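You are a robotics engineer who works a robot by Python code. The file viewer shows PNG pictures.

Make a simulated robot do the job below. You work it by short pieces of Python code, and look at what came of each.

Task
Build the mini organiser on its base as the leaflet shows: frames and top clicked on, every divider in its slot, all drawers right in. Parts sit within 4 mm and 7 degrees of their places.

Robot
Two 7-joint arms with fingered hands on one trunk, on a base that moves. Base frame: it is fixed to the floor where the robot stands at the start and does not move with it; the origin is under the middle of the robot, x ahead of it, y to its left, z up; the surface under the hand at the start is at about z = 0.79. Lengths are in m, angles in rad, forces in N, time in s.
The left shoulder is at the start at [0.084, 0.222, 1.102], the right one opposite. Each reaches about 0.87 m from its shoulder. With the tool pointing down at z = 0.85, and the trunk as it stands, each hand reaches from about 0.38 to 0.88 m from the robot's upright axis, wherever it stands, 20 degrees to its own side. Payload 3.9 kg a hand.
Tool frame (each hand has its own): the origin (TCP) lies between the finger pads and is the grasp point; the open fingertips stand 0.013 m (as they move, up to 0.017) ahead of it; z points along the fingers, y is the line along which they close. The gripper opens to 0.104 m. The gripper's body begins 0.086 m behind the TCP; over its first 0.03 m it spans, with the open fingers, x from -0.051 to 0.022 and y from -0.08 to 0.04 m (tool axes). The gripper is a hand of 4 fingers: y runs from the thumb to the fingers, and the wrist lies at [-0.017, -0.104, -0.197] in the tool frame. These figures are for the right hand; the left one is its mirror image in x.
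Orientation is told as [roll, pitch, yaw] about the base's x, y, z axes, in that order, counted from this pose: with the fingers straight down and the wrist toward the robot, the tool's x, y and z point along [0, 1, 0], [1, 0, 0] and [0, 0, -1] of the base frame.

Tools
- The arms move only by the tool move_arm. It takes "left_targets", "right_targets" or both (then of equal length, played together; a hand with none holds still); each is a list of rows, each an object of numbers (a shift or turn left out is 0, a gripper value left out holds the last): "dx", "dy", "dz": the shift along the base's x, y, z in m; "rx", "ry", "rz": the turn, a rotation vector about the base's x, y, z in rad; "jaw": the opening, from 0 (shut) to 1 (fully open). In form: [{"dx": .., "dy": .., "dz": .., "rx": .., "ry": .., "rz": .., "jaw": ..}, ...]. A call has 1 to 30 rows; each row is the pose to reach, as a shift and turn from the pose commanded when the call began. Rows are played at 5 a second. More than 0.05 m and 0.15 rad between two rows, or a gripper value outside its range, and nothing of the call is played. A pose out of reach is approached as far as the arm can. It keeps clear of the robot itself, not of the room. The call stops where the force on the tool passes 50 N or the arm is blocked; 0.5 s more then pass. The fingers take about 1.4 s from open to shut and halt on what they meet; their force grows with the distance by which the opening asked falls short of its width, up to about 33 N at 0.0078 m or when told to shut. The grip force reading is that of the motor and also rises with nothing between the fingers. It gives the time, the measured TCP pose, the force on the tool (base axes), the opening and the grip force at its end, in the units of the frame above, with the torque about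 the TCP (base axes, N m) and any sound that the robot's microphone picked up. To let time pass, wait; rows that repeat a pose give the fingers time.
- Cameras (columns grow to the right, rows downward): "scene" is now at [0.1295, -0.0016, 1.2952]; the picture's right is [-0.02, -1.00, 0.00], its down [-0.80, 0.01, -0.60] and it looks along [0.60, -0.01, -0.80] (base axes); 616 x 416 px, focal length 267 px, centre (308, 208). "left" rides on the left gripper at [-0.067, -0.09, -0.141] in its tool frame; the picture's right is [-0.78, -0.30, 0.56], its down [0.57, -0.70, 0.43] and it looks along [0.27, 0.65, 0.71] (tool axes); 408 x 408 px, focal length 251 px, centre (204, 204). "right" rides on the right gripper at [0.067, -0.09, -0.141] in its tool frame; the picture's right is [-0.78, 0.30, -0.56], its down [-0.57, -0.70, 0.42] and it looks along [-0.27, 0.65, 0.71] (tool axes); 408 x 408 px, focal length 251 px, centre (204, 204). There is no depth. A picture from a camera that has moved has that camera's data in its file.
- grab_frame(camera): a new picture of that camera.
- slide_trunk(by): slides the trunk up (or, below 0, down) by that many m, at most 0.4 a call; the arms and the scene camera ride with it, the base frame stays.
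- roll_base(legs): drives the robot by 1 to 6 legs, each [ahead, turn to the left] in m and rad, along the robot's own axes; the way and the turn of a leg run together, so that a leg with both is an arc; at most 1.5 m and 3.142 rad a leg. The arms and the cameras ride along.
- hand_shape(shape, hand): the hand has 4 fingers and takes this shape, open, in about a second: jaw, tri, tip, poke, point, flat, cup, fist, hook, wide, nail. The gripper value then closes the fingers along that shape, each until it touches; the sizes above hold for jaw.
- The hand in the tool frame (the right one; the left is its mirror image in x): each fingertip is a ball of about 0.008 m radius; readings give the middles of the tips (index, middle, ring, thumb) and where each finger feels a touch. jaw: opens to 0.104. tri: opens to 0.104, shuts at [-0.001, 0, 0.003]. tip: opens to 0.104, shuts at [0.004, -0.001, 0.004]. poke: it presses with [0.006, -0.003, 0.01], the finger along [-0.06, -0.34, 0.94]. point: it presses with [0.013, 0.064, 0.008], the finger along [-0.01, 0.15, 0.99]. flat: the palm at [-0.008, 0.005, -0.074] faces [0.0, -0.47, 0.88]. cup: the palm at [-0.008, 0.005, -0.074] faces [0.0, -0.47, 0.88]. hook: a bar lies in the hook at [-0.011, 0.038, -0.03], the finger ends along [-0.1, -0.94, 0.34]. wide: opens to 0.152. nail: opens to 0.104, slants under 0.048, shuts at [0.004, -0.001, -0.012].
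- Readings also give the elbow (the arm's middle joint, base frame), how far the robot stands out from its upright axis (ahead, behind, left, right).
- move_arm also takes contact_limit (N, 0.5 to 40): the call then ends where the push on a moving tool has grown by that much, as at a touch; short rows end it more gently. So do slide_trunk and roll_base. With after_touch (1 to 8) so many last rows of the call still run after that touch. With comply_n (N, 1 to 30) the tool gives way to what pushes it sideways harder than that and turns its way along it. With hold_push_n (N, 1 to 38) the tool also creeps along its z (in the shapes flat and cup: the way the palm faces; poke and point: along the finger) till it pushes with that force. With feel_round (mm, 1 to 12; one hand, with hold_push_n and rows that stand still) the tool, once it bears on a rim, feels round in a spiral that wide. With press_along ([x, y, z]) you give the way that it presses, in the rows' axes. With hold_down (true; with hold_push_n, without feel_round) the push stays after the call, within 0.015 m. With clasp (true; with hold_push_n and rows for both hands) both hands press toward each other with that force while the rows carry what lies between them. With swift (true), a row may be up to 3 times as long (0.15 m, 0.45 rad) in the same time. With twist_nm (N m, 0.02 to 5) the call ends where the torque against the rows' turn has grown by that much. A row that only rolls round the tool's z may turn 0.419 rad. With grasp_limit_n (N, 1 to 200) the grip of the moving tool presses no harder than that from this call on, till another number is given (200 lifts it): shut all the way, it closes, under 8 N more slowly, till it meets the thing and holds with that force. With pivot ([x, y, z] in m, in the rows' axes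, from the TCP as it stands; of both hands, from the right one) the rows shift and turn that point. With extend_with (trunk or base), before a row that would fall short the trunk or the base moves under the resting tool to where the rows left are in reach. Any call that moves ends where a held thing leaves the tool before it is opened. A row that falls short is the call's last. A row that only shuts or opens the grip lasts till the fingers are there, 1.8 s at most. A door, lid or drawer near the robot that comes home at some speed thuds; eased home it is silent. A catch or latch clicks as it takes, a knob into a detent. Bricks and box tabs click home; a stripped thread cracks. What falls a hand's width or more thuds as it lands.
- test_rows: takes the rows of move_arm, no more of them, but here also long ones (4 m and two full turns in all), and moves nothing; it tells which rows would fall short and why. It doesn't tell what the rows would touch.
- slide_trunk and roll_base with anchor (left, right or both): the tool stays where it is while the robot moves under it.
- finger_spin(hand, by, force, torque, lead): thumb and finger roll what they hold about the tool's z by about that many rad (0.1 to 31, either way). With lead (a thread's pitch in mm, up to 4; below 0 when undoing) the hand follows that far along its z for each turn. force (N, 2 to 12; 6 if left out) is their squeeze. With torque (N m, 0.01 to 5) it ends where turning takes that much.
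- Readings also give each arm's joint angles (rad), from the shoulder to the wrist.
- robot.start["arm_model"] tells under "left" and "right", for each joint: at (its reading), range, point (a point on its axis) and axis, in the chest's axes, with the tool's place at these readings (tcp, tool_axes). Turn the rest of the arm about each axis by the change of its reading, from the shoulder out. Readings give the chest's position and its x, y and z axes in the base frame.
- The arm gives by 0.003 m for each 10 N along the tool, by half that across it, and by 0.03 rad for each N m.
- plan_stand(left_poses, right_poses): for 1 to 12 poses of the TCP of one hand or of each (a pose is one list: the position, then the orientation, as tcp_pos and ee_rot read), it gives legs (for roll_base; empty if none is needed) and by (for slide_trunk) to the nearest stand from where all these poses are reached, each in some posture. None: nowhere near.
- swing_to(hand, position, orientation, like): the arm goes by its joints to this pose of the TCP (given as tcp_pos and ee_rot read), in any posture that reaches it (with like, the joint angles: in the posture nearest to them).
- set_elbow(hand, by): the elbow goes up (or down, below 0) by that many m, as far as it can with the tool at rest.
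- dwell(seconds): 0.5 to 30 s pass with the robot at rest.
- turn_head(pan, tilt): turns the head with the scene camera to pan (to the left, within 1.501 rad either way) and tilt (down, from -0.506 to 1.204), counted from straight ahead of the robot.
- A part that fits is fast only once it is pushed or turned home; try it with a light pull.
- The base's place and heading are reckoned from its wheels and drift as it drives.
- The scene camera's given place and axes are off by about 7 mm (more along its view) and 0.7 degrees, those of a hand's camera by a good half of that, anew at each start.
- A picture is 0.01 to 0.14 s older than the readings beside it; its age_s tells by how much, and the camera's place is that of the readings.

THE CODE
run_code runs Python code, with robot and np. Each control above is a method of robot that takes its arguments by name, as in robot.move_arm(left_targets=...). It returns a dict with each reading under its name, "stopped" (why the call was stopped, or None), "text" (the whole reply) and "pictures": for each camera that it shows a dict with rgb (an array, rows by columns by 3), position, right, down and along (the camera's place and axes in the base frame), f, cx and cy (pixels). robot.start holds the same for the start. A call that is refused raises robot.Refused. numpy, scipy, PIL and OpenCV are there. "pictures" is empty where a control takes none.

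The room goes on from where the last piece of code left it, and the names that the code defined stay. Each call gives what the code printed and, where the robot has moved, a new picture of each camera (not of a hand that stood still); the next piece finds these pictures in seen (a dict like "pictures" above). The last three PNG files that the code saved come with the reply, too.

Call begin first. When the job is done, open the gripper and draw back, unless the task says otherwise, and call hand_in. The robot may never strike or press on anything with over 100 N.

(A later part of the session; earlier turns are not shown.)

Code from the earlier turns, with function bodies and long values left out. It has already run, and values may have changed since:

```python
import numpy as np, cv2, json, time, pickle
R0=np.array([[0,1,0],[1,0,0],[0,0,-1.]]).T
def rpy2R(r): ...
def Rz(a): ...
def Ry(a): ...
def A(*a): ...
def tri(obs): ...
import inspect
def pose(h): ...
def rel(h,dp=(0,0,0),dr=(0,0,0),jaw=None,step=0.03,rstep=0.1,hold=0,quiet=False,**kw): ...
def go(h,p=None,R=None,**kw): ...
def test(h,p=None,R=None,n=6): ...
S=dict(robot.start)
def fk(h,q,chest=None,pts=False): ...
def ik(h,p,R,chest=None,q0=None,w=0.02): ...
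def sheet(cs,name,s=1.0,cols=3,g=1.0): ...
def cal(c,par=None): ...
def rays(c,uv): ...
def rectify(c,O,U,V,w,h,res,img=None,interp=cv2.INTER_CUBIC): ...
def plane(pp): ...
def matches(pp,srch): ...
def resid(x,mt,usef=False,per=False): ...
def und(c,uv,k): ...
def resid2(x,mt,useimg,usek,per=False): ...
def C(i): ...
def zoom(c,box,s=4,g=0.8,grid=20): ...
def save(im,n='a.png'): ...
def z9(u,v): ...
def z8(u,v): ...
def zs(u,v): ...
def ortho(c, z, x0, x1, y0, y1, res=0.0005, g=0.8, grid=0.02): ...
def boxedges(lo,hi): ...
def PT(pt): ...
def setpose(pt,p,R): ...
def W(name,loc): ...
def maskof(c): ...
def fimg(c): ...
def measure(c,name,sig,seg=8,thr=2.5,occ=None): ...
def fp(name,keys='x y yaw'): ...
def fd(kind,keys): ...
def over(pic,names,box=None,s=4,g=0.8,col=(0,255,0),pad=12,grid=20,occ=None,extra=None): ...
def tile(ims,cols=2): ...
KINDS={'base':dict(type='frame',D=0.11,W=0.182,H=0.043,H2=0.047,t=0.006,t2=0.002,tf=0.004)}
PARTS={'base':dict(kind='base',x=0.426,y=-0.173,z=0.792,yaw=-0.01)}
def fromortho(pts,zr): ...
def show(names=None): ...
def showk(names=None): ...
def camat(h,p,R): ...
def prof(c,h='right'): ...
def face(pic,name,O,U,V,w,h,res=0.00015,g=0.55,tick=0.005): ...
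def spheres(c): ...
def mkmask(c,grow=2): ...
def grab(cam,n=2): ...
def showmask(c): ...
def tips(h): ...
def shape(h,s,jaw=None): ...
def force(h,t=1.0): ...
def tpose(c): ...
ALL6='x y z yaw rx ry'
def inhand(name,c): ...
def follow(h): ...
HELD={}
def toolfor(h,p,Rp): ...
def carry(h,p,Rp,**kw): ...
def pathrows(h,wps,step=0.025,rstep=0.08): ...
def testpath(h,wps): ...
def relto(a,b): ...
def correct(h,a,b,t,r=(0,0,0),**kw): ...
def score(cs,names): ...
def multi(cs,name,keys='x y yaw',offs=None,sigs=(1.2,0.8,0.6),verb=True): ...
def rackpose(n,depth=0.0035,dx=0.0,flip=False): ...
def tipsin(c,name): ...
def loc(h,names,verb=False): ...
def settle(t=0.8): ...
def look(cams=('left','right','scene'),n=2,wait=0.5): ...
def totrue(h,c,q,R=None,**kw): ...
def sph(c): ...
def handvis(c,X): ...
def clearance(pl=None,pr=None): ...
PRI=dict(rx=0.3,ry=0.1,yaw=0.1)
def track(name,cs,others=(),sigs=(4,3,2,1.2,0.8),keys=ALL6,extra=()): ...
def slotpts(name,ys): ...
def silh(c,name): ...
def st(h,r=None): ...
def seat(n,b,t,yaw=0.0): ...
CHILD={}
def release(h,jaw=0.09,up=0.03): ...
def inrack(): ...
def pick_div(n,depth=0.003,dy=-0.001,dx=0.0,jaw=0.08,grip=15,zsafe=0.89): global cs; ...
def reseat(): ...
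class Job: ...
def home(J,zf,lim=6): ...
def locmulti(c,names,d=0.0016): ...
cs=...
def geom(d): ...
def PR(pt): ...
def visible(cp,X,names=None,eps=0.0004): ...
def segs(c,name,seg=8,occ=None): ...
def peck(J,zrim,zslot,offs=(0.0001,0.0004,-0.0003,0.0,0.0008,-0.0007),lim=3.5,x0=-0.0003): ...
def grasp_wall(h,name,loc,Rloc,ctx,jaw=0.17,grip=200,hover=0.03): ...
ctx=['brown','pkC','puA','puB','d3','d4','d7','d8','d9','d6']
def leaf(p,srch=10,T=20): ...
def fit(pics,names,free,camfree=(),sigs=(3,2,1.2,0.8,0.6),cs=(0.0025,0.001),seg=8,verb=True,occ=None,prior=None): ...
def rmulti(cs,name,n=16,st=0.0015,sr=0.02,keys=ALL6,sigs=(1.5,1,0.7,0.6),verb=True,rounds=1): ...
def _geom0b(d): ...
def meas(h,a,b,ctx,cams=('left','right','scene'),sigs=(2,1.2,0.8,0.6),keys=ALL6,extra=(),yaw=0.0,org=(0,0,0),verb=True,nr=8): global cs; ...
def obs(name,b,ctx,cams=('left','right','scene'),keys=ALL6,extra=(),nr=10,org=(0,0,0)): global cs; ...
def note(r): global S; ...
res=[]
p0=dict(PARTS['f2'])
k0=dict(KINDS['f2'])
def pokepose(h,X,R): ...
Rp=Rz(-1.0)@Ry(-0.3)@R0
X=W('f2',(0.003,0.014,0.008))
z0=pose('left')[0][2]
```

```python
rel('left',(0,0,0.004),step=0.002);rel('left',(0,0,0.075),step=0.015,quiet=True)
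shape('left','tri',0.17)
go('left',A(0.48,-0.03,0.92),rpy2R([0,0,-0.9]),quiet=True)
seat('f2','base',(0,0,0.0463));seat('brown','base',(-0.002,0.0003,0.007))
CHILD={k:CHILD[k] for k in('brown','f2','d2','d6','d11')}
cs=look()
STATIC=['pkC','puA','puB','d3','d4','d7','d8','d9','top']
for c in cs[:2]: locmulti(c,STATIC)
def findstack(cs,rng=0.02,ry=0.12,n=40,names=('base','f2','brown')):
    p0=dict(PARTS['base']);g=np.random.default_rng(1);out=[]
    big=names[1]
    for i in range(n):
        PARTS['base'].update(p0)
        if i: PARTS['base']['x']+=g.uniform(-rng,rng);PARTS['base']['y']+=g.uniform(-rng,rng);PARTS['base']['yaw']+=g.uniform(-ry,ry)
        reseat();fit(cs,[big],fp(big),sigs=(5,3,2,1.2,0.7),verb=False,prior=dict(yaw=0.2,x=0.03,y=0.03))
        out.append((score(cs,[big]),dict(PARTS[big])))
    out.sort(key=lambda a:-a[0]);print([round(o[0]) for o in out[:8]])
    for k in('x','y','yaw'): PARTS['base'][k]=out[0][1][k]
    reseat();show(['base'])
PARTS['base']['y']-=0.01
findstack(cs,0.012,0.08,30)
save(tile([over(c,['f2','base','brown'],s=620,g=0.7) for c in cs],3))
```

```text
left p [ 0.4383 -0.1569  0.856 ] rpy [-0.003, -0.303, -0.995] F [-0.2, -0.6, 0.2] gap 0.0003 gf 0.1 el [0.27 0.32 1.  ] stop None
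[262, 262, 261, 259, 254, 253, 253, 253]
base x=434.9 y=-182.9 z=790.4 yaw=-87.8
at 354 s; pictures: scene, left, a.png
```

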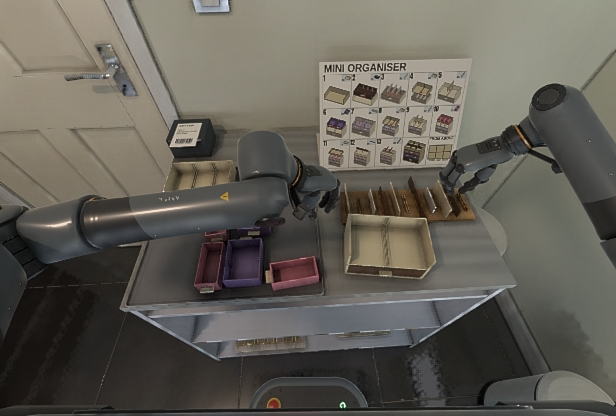

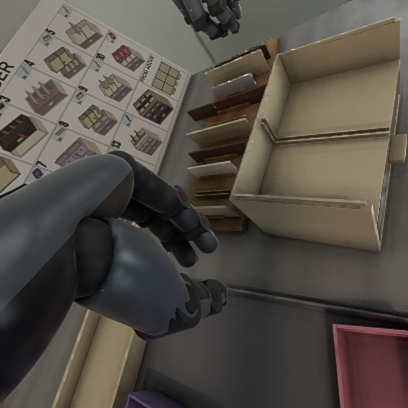

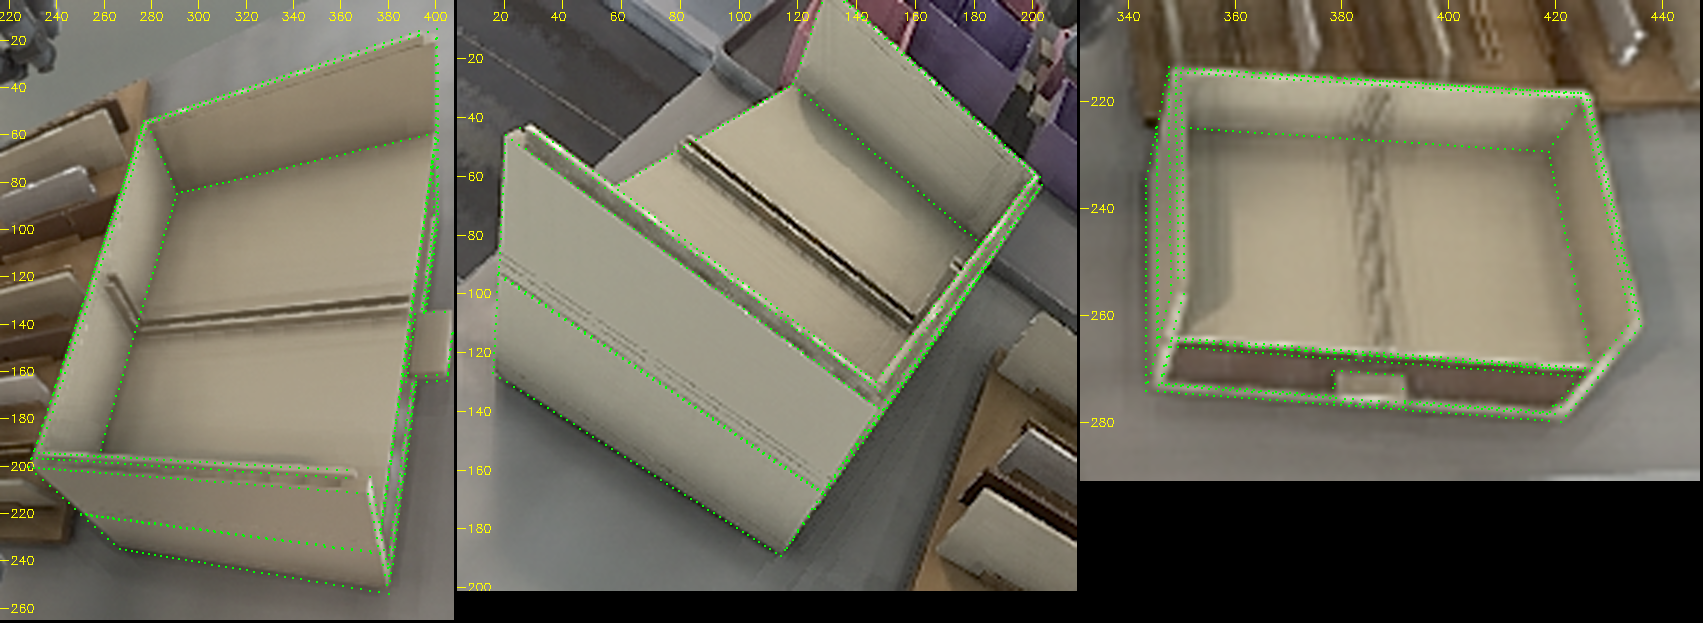

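```python
CHILD={n:dict(b=b,x=float(t[0]),y=float(t[1]),z=float(t[2]),yaw=float(yaw)) for n,(b,t,yaw) in CHILD.items()}
def reseat():
    for n,d in CHILD.items():
        b=PARTS[d['b']];p=PARTS[n];X=PT(b)+PR(b)@PT(d)
        p['x'],p['y'],p['z']=map(float,X);p['yaw']=b['yaw']+d['yaw']
        v=Rz(-d['yaw'])@A(b.get('rx',0),b.get('ry',0),0) if (b.get('rx',0) or b.get('ry',0)) else (0.,0.)
        p['rx'],p['ry']=float(v[0]),float(v[1])
def seat(n,b,t,yaw=0.0):
    CHILD[n]=dict(b=b,x=float(t[0]),y=float(t[1]),z=float(t[2]),yaw=float(yaw));reseat()
def fc(n,keys='x y yaw'): return [(CHILD[n],k) for k in keys.split()]
src=inspect.getsource(fit) if False else None
_fit=fit
def fit(pics,names,free,**kw):
    # parts seated on a free parent follow it
    roots={id(PARTS[d['b']]) for d in CHILD.values()}|{id(d) for d in CHILD.values()}
    if not any(id(d) in roots for d,k in free): return _fit(pics,names,free,**kw)
    class Hook(dict):
        def __init__(s,d): s.d=d
        def get(s,k,v=0): return s.d.get(k,v)
        def __getitem__(s,k): return s.d[k]
        def __setitem__(s,k,v):
            if s.d.get(k)!=v: s.d[k]=v;reseat()
    return _fit(pics,names,[(Hook(d),k) for d,k in free],**kw)
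def stackfit(cs,names,keys='x y yaw',extra=(),sigs=(2,1.2,0.8,0.6)):
    return fit(cs,list(names)+STATIC,fp('base',keys)+list(extra),camfree=[c['id'] for c in cs if c['cam']!='scene'],sigs=sigs)
stackfit(cs,['base','f2','brown'])
def grasp_wall(h,name,loc,Rloc,ctx,jaw=0.17,grip=200,hover=0.03,free=None):
    Rg=PR(PARTS[name])@Rloc@R0;q=W(name,loc)-Rg@A(0,0,0.0035)
    go(h,q+A(0,0,hover+0.015),Rg,jaw=jaw,quiet=True)
    go(h,q+A(0,0,hover),Rg,quiet=True)
    c=look([h])[0];locmulti(c,[name]+ctx)
    fit([c],[name]+ctx,fp(name) if free is None else free,camfree=[c['id']],sigs=(1.2,0.8,0.6),prior=dict(x=0.001,y=0.001,yaw=0.01))
    Rg=PR(PARTS[name])@Rloc@R0;q=W(name,loc)-Rg@A(0,0,0.0035)
    totrue(h,c,q+A(0,0,hover-0.005),Rg)
    r=rel(h,(0,0,-(hover-0.005)),step=0.003,contact_limit=3)
    if r['stopped']: return False
    c=look([h])[0];locmulti(c,[name]+ctx);tipsin(c,name);inhand(name,c)
    r=rel(h,jaw=0,hold=2,grasp_limit_n=grip);tips(h)
    return True
if grasp_wall('left','f2',(0.0527,-0.0135,0.036),Ry(0.1),['base','brown']+STATIC,free=[]):
    force('left',1.5);print(S['left_mean force'])
    r=rel('left',(0,0,0.004),step=0.001,contact_limit=6);settle(1.5);print(S['left_mean force'])
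    cs=look();stackfit(cs,['base','f2','brown'],ALL6)
    save(tile([over(cs[1],['f2','base'],s=760,g=0.7),zoom(cs[1],(0,30,220,200),4.4,0.8)],3))
```

```text
segs 1182 / 1125 med |r| 0.26 x=435.0(0.1) y=-184.1(0.1) yaw=-86.6(0.8)
segs 282 / 225 med |r| 0.18 
left p [ 0.4846 -0.2013  0.8761] rpy [0.001, 0.092, -0.089] F [-0.2, 0.5, -0.6] gap 0.0153 gf 0.0 el [0.33 0.17 1.06] stop None
  tips in f2 [[68.7, -21.2, 34.6], [68.5, -2.9, 34.5], [50.2, 16.4, 94.6], [34.1, -13.7, 39.2]]
  in hand [ 13.7 -48.   44.9] [  2. -95.   1.]
left p [ 0.4851 -0.2009  0.8758] rpy [0.0, 0.089, -0.092] F [-0.2, -1.4, 0.0] gap 0.0002 gf 33.0 el [0.33 0.17 1.06] stop None
  tips [[-0.0072, 0.0078, 0.0043], [0.0114, 0.0074, 0.0031], [0.0295, -0.0048, -0.0636], [0.0003, -0.0069, 0.0012]] [('left_touch', [[-0.0068, 0.0027, 0.0041], [0.0107, 0.0026, 0.0044], None, [0.0004, -0.0022, 0.0017]])]
  dwell left F [0.0, -0.4, -0.4] T [-0.02, -0.09, -0.01]
[0.01, -0.43, -0.11]
left p [ 0.4856 -0.2013  0.8793] rpy [-0.001, 0.089, -0.089] F [0.0, 0.4, -3.7] gap 0.0002 gf 33.6 el [0.34 0.17 1.06] stop None
[0.28, 0.03, -4.06]
segs 691 / 682 med |r| 0.27 x=436.8(0.3) y=-184.0(0.3) z=793.0(0.3) yaw=-61.9(1.6) rx=2.4(2.0) ry=-40.5(2.6)
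at 368 s; pictures: scene, left, a.png
```

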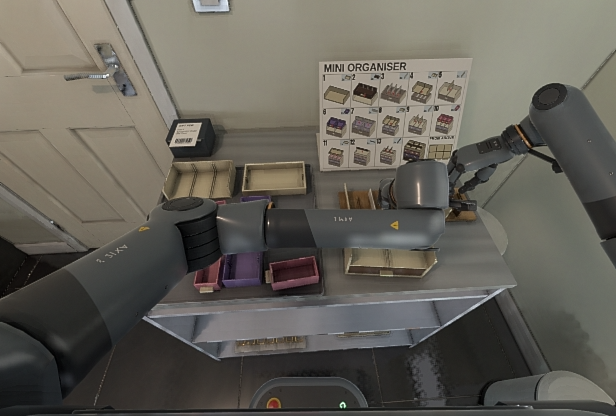

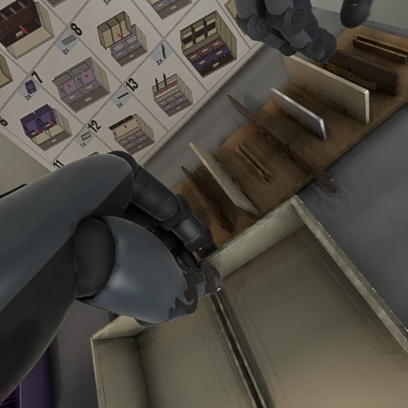

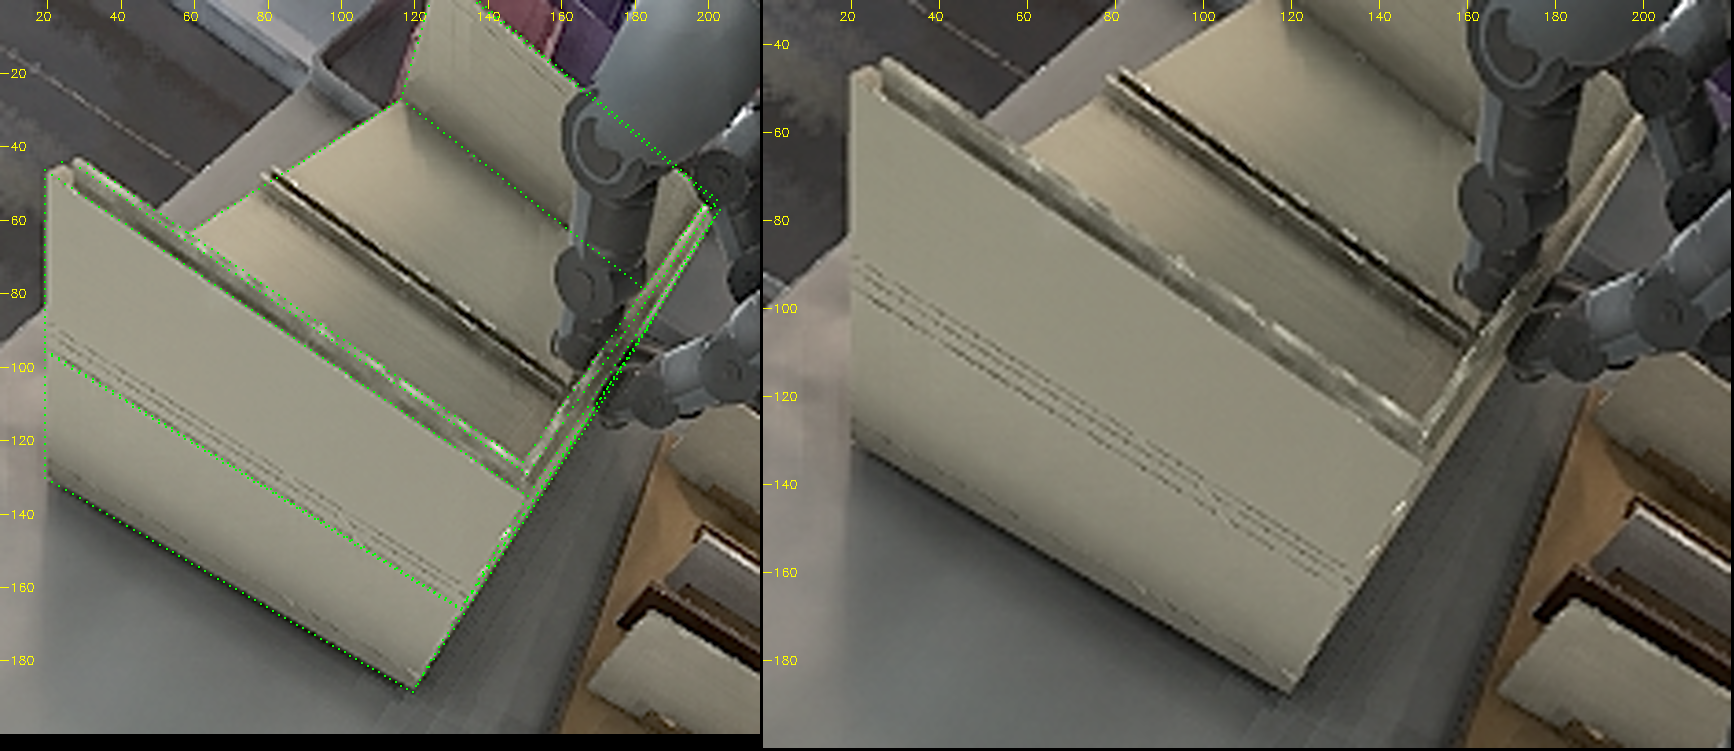

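```python
def dragto(h,x,y,yaw,dz):
    b=PARTS['base'];D=Rz(yaw-b['yaw']);p,R=pose(h);pn=A(x,y,b['z'])+D@(p-PT(b))
    return rel(h,pn-p+A(0,0,dz),(0,0,yaw-b['yaw']),step=0.002,rstep=0.01,contact_limit=8)
dragto('left',0.427,-0.174,-0.02,-0.0015)
r=rel('left',(0,0,-0.004),step=0.001,contact_limit=5)
release('left',0.17,0.045)
go('left',A(0.465,-0.02,0.93),rpy2R([0,0,-0.9]),quiet=True)
PARTS['base'].update(x=0.426,y=-0.174,z=0.7904,yaw=-0.02,rx=0.,ry=0.);reseat()
cs=look()
for c in cs[:2]: locmulti(c,STATIC)
findstack(cs,0.004,0.03,12);stackfit(cs,['base','f2','brown'],extra=fc('brown','x'))
save(tile([over(c,['f2','base','brown'],s=620,g=0.7) for c in cs],3))
save(tile([face(cs[0],'f2',(-0.06,0.02,0.011),(1,0,0),(0,-1,0),0.12,0.04,0.0001),face(cs[1],'f2',(-0.06,0.02,0.011),(1,0,0),(0,-1,0),0.12,0.04,0.0001)],1),'b.png')
```

```text
left p [ 0.4758 -0.1893  0.8811] rpy [-0.002, 0.094, -0.049] F [-0.2, -0.1, -4.2] gap 0.0002 gf 33.2 el [0.34 0.18 1.06] stop None
left p [ 0.4759 -0.19    0.876 ] rpy [-0.003, 0.094, -0.05] F [1.3, 0.1, -2.3] gap 0.0002 gf 32.9 el [0.33 0.17 1.06] stop None
[239, 234, 230, 228, 226, 226, 226, 226]
base x=422.9 y=-174.8 z=790.4 yaw=-8.1 rx=0.0 ry=0.0
segs 1196 / 1122 med |r| 0.24 x=423.1(0.1) y=-175.7(0.1) yaw=-6.5(0.9) x=-2.0(0.1)
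at 378 s; pictures: scene, left, a.png, b.png
```

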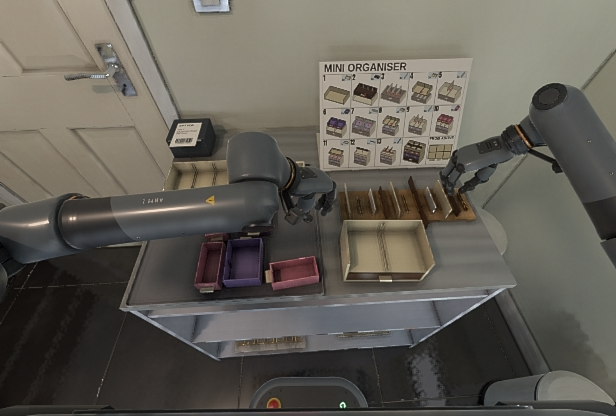

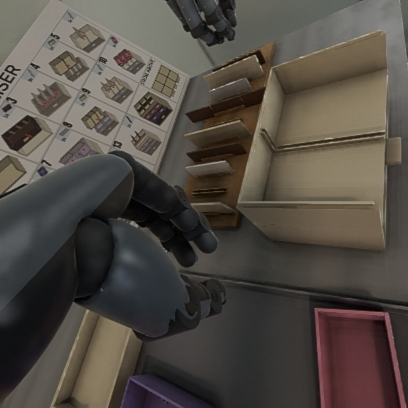

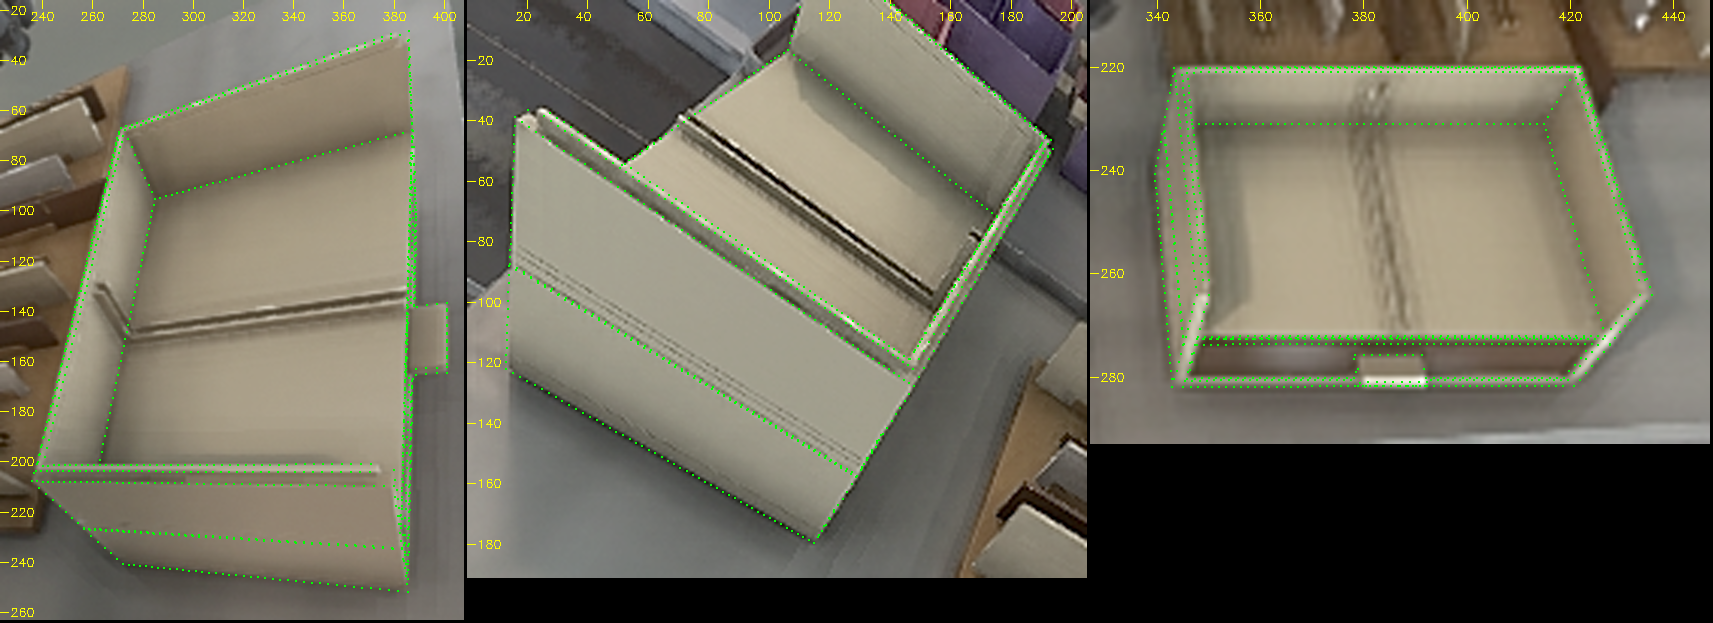

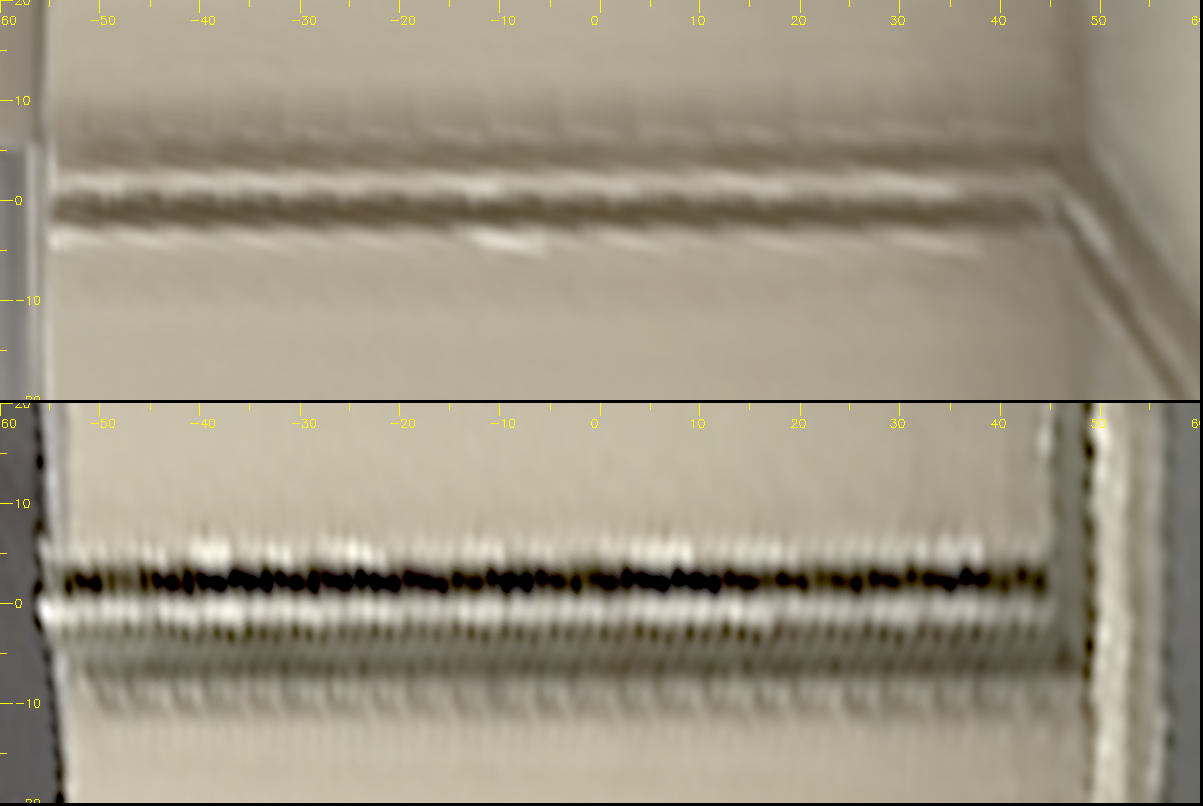

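```python
KINDS['tan'].update(t=0.003)
def pick_div(n,depth=0.003,dy=-0.001,dx=0.0,jaw=0.08,grip=15,zsafe=0.90,h='right'):
    global cs
    p,R=pose(h)
    if p[2]<zsafe: rel(h,(0,0,zsafe-p[2]),quiet=True)
    q,R=rackpose(n,depth,dx)
    r=go(h,A(q[0],q[1],max(zsafe,pose(h)[0][2])),R,jaw=jaw,quiet=True,step=0.035)
    r=go(h,q+A(0,dy,0.03),R,quiet=True)
    c=look([h])[0];nb=inrack()+['base']
    locmulti(c,[k for k in nb if k!=n])
    fit([c],nb,fp(n,'rx'),camfree=[c['id']],sigs=(2,1.2,0.8,0.6),prior=dict(rx=0.1))
    top=W(n,(dx,0,KINDS[PARTS[n]['kind']]['H']-0.006));q[:2]=top[:2]
    totrue(h,c,q+A(0,dy,0.022),R)
    r=rel(h,(0,0,-0.022),step=0.003,contact_limit=3)
    if r['stopped']: return False
    r=rel(h,jaw=0,hold=1,grasp_limit_n=grip,quiet=True);tips(h)
    c=look([h],wait=0.5)[0];locmulti(c,[k for k in nb if k!=n]);inhand(n,c)
    r=rel(h,(0,0,0.018),step=0.003,contact_limit=5)
    if r['stopped']: return False
    r=rel(h,(0,0,0.042),step=0.01,quiet=True);follow(h)
    return True
if pick_div('d9',dy=0):
    STATIC.remove('d9');STATIC.append('d10')
    ctx=['base','brown']+STATIC
    J=Job('right','d9','f2',(-0.0027,0,0),0.0,ctx,fp('base'))
    rel('right',(0,0,0.06),quiet=True)
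    go('left',A(0.465,-0.025,0.925),rpy2R([0,0,-0.9]),quiet=True)
    J.carry((0,0,0.08),step=0.03);J.carry((0,0,0.062));J.m(sigs=(3,2,1.2,0.8,0.6));J.to((-0.002,0,0.055));J.m();J.show(g=0.8)
```

```text
segs 192 / 194 med |r| 0.20 rx=22.7(5.3)
right p [ 0.5913 -0.3714  0.8399] rpy [0.004, -0.001, 1.606] F [-0.9, -0.6, -0.3] gap 0.0075 gf 0.1 el [ 0.26 -0.4   1.07] stop None
  tips [[0.0069, 0.0078, 0.0051], [-0.0103, 0.0071, 0.004], [-0.0298, -0.0074, -0.0616], [-0.0003, -0.0071, 0.0034]] [('right_touch', [[0.007, 0.0016, 0.0038], [-0.0108, 0.0012, 0.0043], None, [-0.0005, -0.0011, 0.0031]])]
  in hand [ 0.5  0.2 38.4] [   17.   -20. -1578.]
right p [ 0.5894 -0.3723  0.8585] rpy [0.003, 0.001, 1.61] F [-0.3, -0.2, 0.3] gap 0.0 gf 14.7 el [ 0.27 -0.41  1.07] stop None
right p [ 0.4207 -0.1737  0.9569] rpy [0.001, 0.019, 1.568] F [0.5, -0.5, -0.4] gap 0.0 gf 15.6 el [ 0.16 -0.45  1.04] stop None
right p [ 0.4205 -0.1738  0.9372] rpy [0.005, 0.027, 1.569] F [0.6, 0.1, -0.1] gap 0.0 gf 14.8 el [ 0.15 -0.45  1.03] stop None
  d9/f2 t [-1.12 -2.13 61.7 ] r [-80.  29.   5.] | hand [ 1.1 -2.4 37.9] | sc 51/70 F [-0.21, 0.38, 0.49]
  d9/f2 t [-1.88 -1.58 54.14] r [-12.  18.  -4.] | hand [ 1.  -2.5 37.7] | sc 47/68 F [-0.08, -0.48, 0.05]
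at 394 s; pictures: scene, right, left, a.png
```

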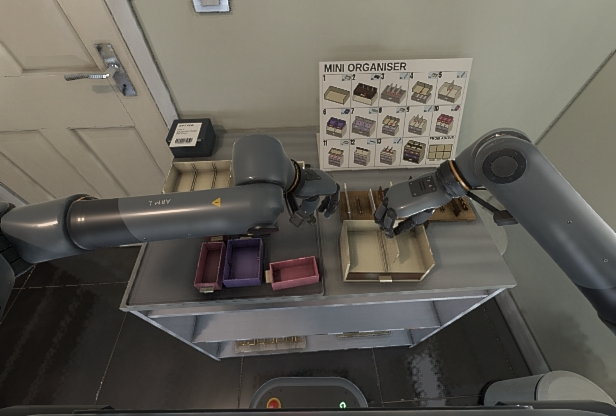

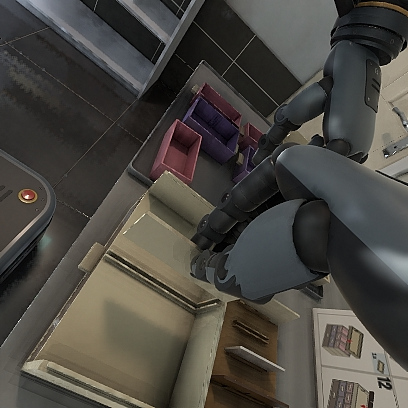

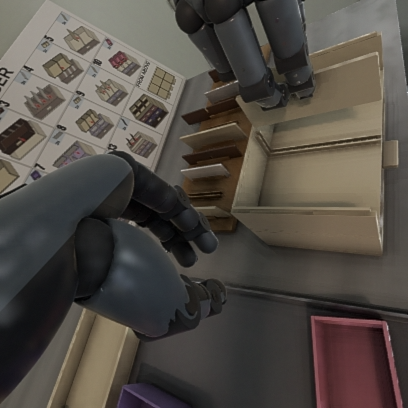

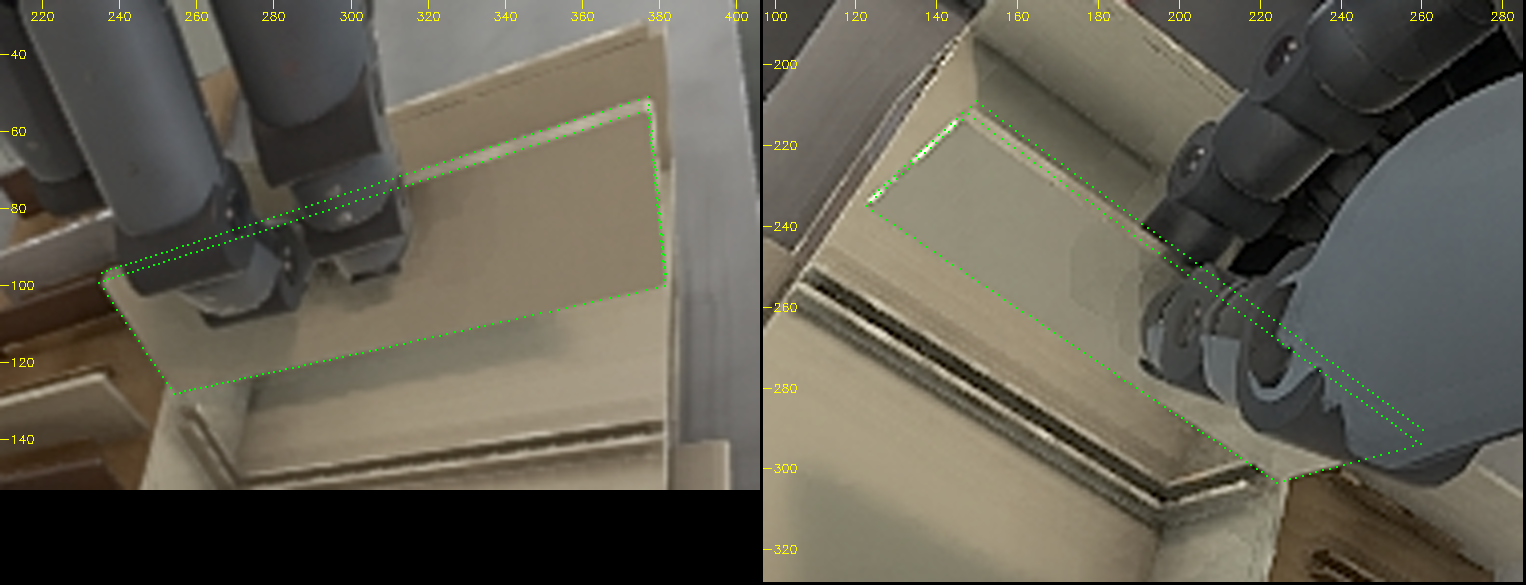

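```python
X,e=tri([(C(cs[0]),259,132.5),(C(cs[1]),217,301)]);print((X-PT(PARTS['f2']))@PR(PARTS['f2'])*1000,e)
J.to((-0.001,0,0.053));J.m()
J.to((-0.0005,0,0.0455),contact_limit=2.5,step=0.001);J.m()
ok=peck(J,None,0.042,x0=-0.001);print(ok);J.show(g=0.8)
```

```text
[45.6729 -0.6133 45.0811] [array([0.3, 0.1]), array([0.3, 0.1])]
  d9/f2 t [-0.92  1.1  52.85] r [ 24. -21. -12.] | hand [ 1.1 -2.3 38. ] | sc 49/70 F [0.06, -0.35, -0.17]
  d9/f2 t [ 0.29  0.09 45.1 ] r [-8.  7. -3.] | hand [ 0.9 -3.  38.2] | sc 45/64 F [-0.55, -0.04, 0.14]
  d9/f2 t [-0.96 -0.2  45.04] r [-4. -2. 23.] | hand [ 0.9 -2.6 37.8] | sc 46/66 F [0.02, -0.2, -0.3]
  d9/f2 t [-0.88 -1.43 35.75] r [-1. -4. 22.] | hand [ 0.7 -4.8 38.1] | sc 48/69 F [0.04, 0.13, -0.01]
  d9/f2 t [-0.89 -2.74 43.94] r [-82.   5.  20.] | hand [ 1.  -4.6 39.6] | sc 44/65 F [-0.16, -0.11, -0.57]
  d9/f2 t [-1.08  0.42 43.63] r [  4. -11. -19.] | hand [ 0.7 -4.9 39.2] | sc 48/63 F [-0.09, 0.16, 0.07]
  d9/f2 t [ 1.5   3.03 40.54] r [ 81. -84. -19.] | hand [-1.8 -2.8 37.5] | sc 49/66 F [-0.94, -0.24, 1.63]
  d9/f2 t [ 0.41  2.7  43.23] r [ 57. -16. -13.] | hand [ 0.3 -3.  37.6] | sc 51/69 F [-0.35, 0.25, -0.16]
  d9/f2 t [-2.1  -0.39 44.84] r [ 7. 10.  7.] | hand [ 0.7 -2.8 37.6] | sc 49/70 F [0.2, 0.44, 0.02]
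  d9/f2 t [-1.34 -2.11 35.25] r [16. 20. 25.] | hand [ 1.  -5.3 38.7] | sc 49/69 F [0.33, -0.01, -0.3]
  d9/f2 t [-2.61 -1.56 44.83] r [19. 17. 28.] | hand [ 1.3 -3.6 38.3] | sc 49/70 F [0.39, -0.04, -0.06]
  d9/f2 t [-0.21  0.26 44.74] r [-9.  9.  5.] | hand [ 1.2 -3.8 38.2] | sc 48/64 F [-0.04, -0.06, -0.3]
  d9/f2 t [-0.23  0.08 36.68] r [-4.  5.  5.] | hand [ 1.4 -3.5 38. ] | sc 50/67 F [0.23, 0.21, -0.45]
True
at 416 s; pictures: scene, right, a.png
```

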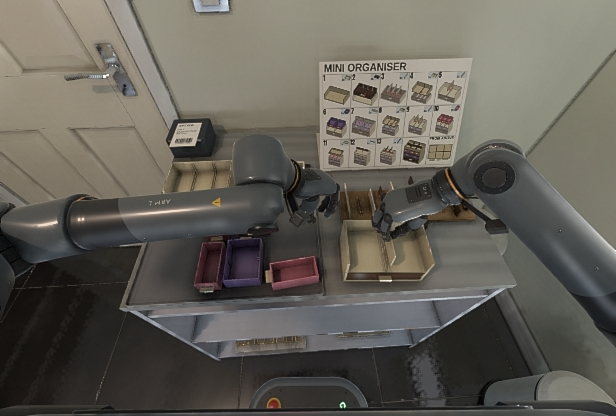

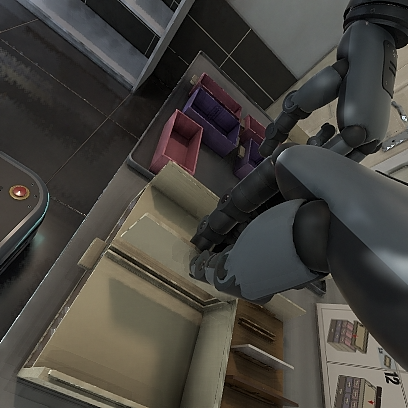

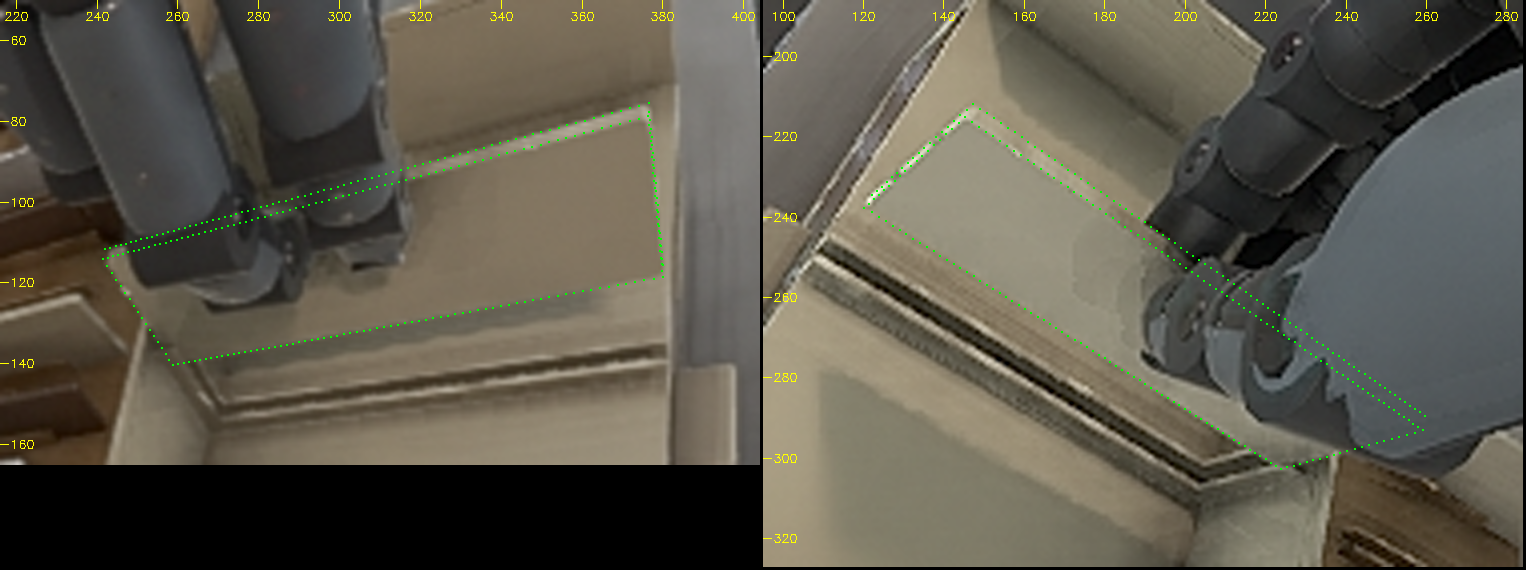

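```python
def groove(J,zf=0.008):
    J.to((0,0,zf+0.008),contact_limit=3.5,step=0.002);t,r=J.m()
    for k,yo in enumerate((0,0,0.0005,-0.0005,0.001,-0.001)):
        J.to((0,yo*0.5,zf+0.0065),(0,0,-yo/0.1));t,r=J.m()
        res=rel(J.h,(0,0,zf-0.004-t[2]),contact_limit=4,step=0.001,quiet=True);t,r=J.m()
        if t[2]+0.05*abs(r[1])<zf+0.0022: return True
        rel(J.h,(0,0,0.003),quiet=True);J.m()
    return False
print(groove(J));J.show(g=0.8)
```

```text
d9/f2 t [ 1.13  1.71 13.86] r [ -6. -12.  -7.] | hand [ 0.9 -2.4 40.1] | sc 48/62 F [-0.3, -0.22, 0.42]
  d9/f2 t [-0.01  1.22 13.41] r [ 91. -12.  13.] | hand [ 0.8 -1.2 41.9] | sc 51/64 F [-0.06, 0.44, 0.14]
  d9/f2 t [-2.69  2.61  3.74] r [90. -5.  9.] | hand [ 3.3 -0.6 41.8] | sc 22/30 F [0.12, 1.92, 1.74]
True
at 423 s; pictures: scene, right, a.png
```

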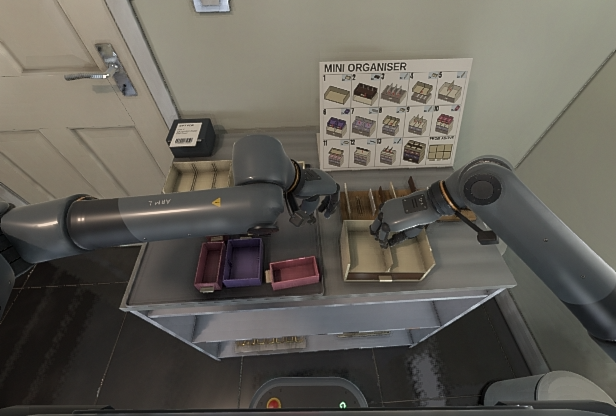

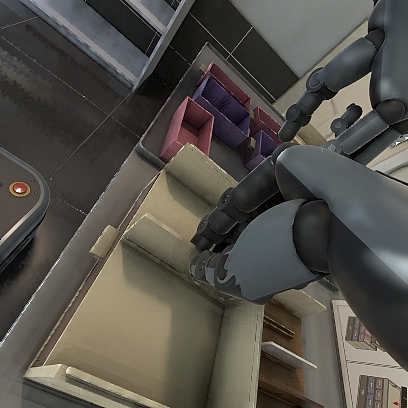

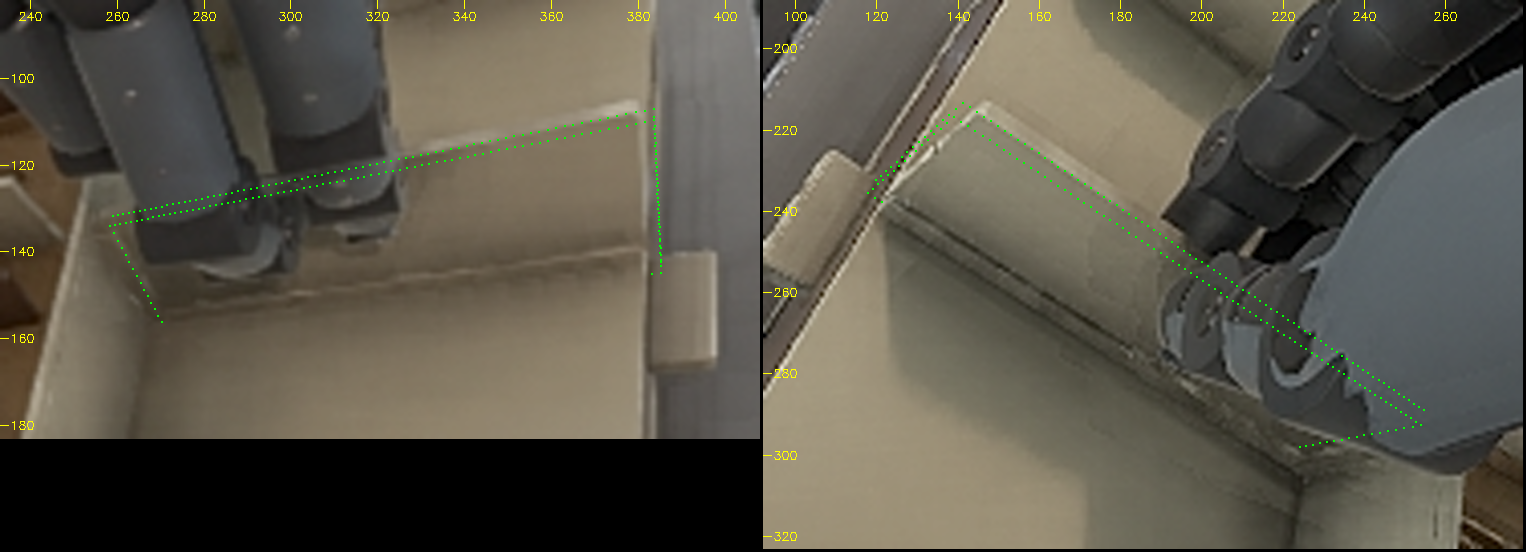

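```python
release('right',0.09,0.04);seat('d9','f2',(-0.0025,0,0.008))
go('right',A(0.53,-0.27,0.94),rpy2R([0,0,1.4]),quiet=True)
cs=look()
for c in cs[:2]: locmulti(c,STATIC+['f2','base'])
stackfit(cs,['base','f2','brown'])
E=geom(KINDS['tan'])[0];BOT=[k for k,(p,q) in enumerate(E) if p[2]==0 and q[2]==0];print(BOT)
PARTS['d9']['skip']=BOT
def check(n,cs,keys='x y z yaw'):
    d=CHILD.pop(n);fit(cs,[n],fp(n,keys),sigs=(1.5,1,0.7,0.6));relto(n,d['b']);CHILD[n]=d
check('d9',cs,ALL6)
save(tile([over(c,['d9'],s=800,g=0.8,pad=20) for c in cs[:2]],3));reseat()
```

```text
segs 1208 / 1148 med |r| 0.22 x=423.1(0.1) y=-175.9(0.1) yaw=-7.3(0.8)
[0, 2, 4, 5]
segs 61 / 62 med |r| 0.06 x=420.3(0.3) y=-176.5(1.3) z=843.8(0.2) yaw=-1.8(4.8) rx=-10.2(32.6) ry=-1.9(5.3)
  d9 in f2: t [-2.79 -0.56  7.12] r [-10.2  -1.9   5.5]
at 428 s; pictures: scene, right, a.png
```

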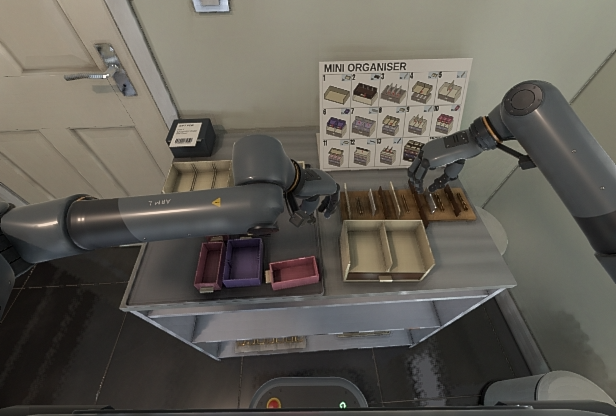

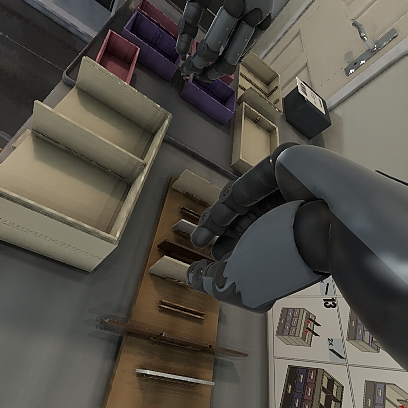

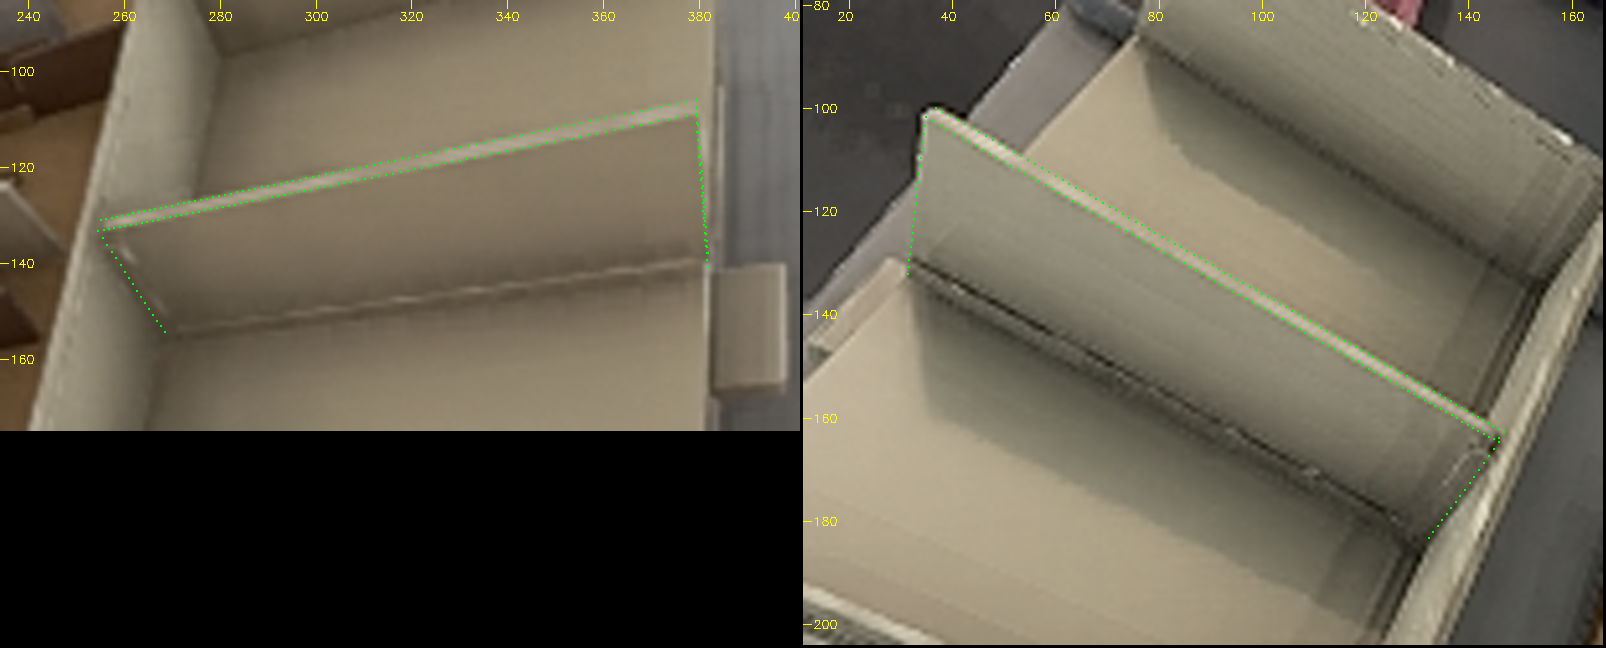

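```python
CHILD['d9'].update(x=-0.0027,z=0.0072);reseat()
go('right',A(0.555,-0.365,0.935),rpy2R([0,0,1.45]),quiet=True)
STATIC=['pkC','puB','d3','d4','d7','d8','d10','top','pkA']
go('left',A(0.50,0.10,0.93),rpy2R([0,-0.1,-0.1]),quiet=True)
ok=grasp_wall('left','puA',(-0.0509,-0.0215,0.030),Ry(-0.13),STATIC+['pkB','base','f2'],jaw=0.11)
if ok:
    r=rel('left',(0.002,0,0.012),step=0.002,contact_limit=5);force('left',1)
    meas('left','puA','top',STATIC[:-2]+['base','f2'],sigs=(4,3,2,1.2,0.8));show(['puA'])
    save(tile([over(c,['puA'],s=620,g=0.7) for c in cs],3))
```

```text
segs 281 / 285 med |r| 0.24 x=544.1(0.3) y=136.6(0.2) yaw=52.0(4.5)
left p [0.4922 0.1112 0.8269] rpy [0.002, -0.124, 0.055] F [-0.3, 0.5, 0.0] gap 0.0116 gf 0.1 el [0.21 0.43 1.05] stop None
  tips in puA [[-38.6, -30.6, 31.7], [-39.8, -11.4, 30.5], [-66.1, 8.0, 86.9], [-65.8, -22.0, 28.8]]
  in hand [21.9 48.8 39.5] [ -0. 120.  -7.]
left p [0.4921 0.1109 0.8269] rpy [0.002, -0.124, 0.055] F [1.1, -0.2, 0.2] gap 0.0002 gf 33.0 el [0.21 0.43 1.05] stop None
  tips [[-0.0069, 0.0066, 0.0034], [0.0101, 0.0069, 0.0033], [0.0303, -0.0075, -0.0597], [0.0011, -0.0062, 0.0023]] [('left_touch', [[-0.0066, 0.0021, 0.0022], [0.0115, 0.0017, 0.0038], None, [0.0009, -0.0006, 0.0016]])]
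left p [0.4943 0.1095 0.8391] rpy [0.0, -0.122, 0.055] F [0.1, -0.6, -0.6] gap 0.0002 gf 32.5 el [0.21 0.43 1.05] stop None
  dwell left F [0.8, 0.2, -0.6] T [-0.01, 0.04, -0.01]
  puA/top t [-137.24   50.53    7.8 ] r [-22.  51.  21.] | hand [21.6 43.9 39.7] | sc 54/75 F [0.07, -0.43, -0.66]
puA x=540.8 y=136.3 z=804.6 yaw=75.3 rx=-21.4 ry=51.1
at 442 s; pictures: scene, right, left, a.png
```

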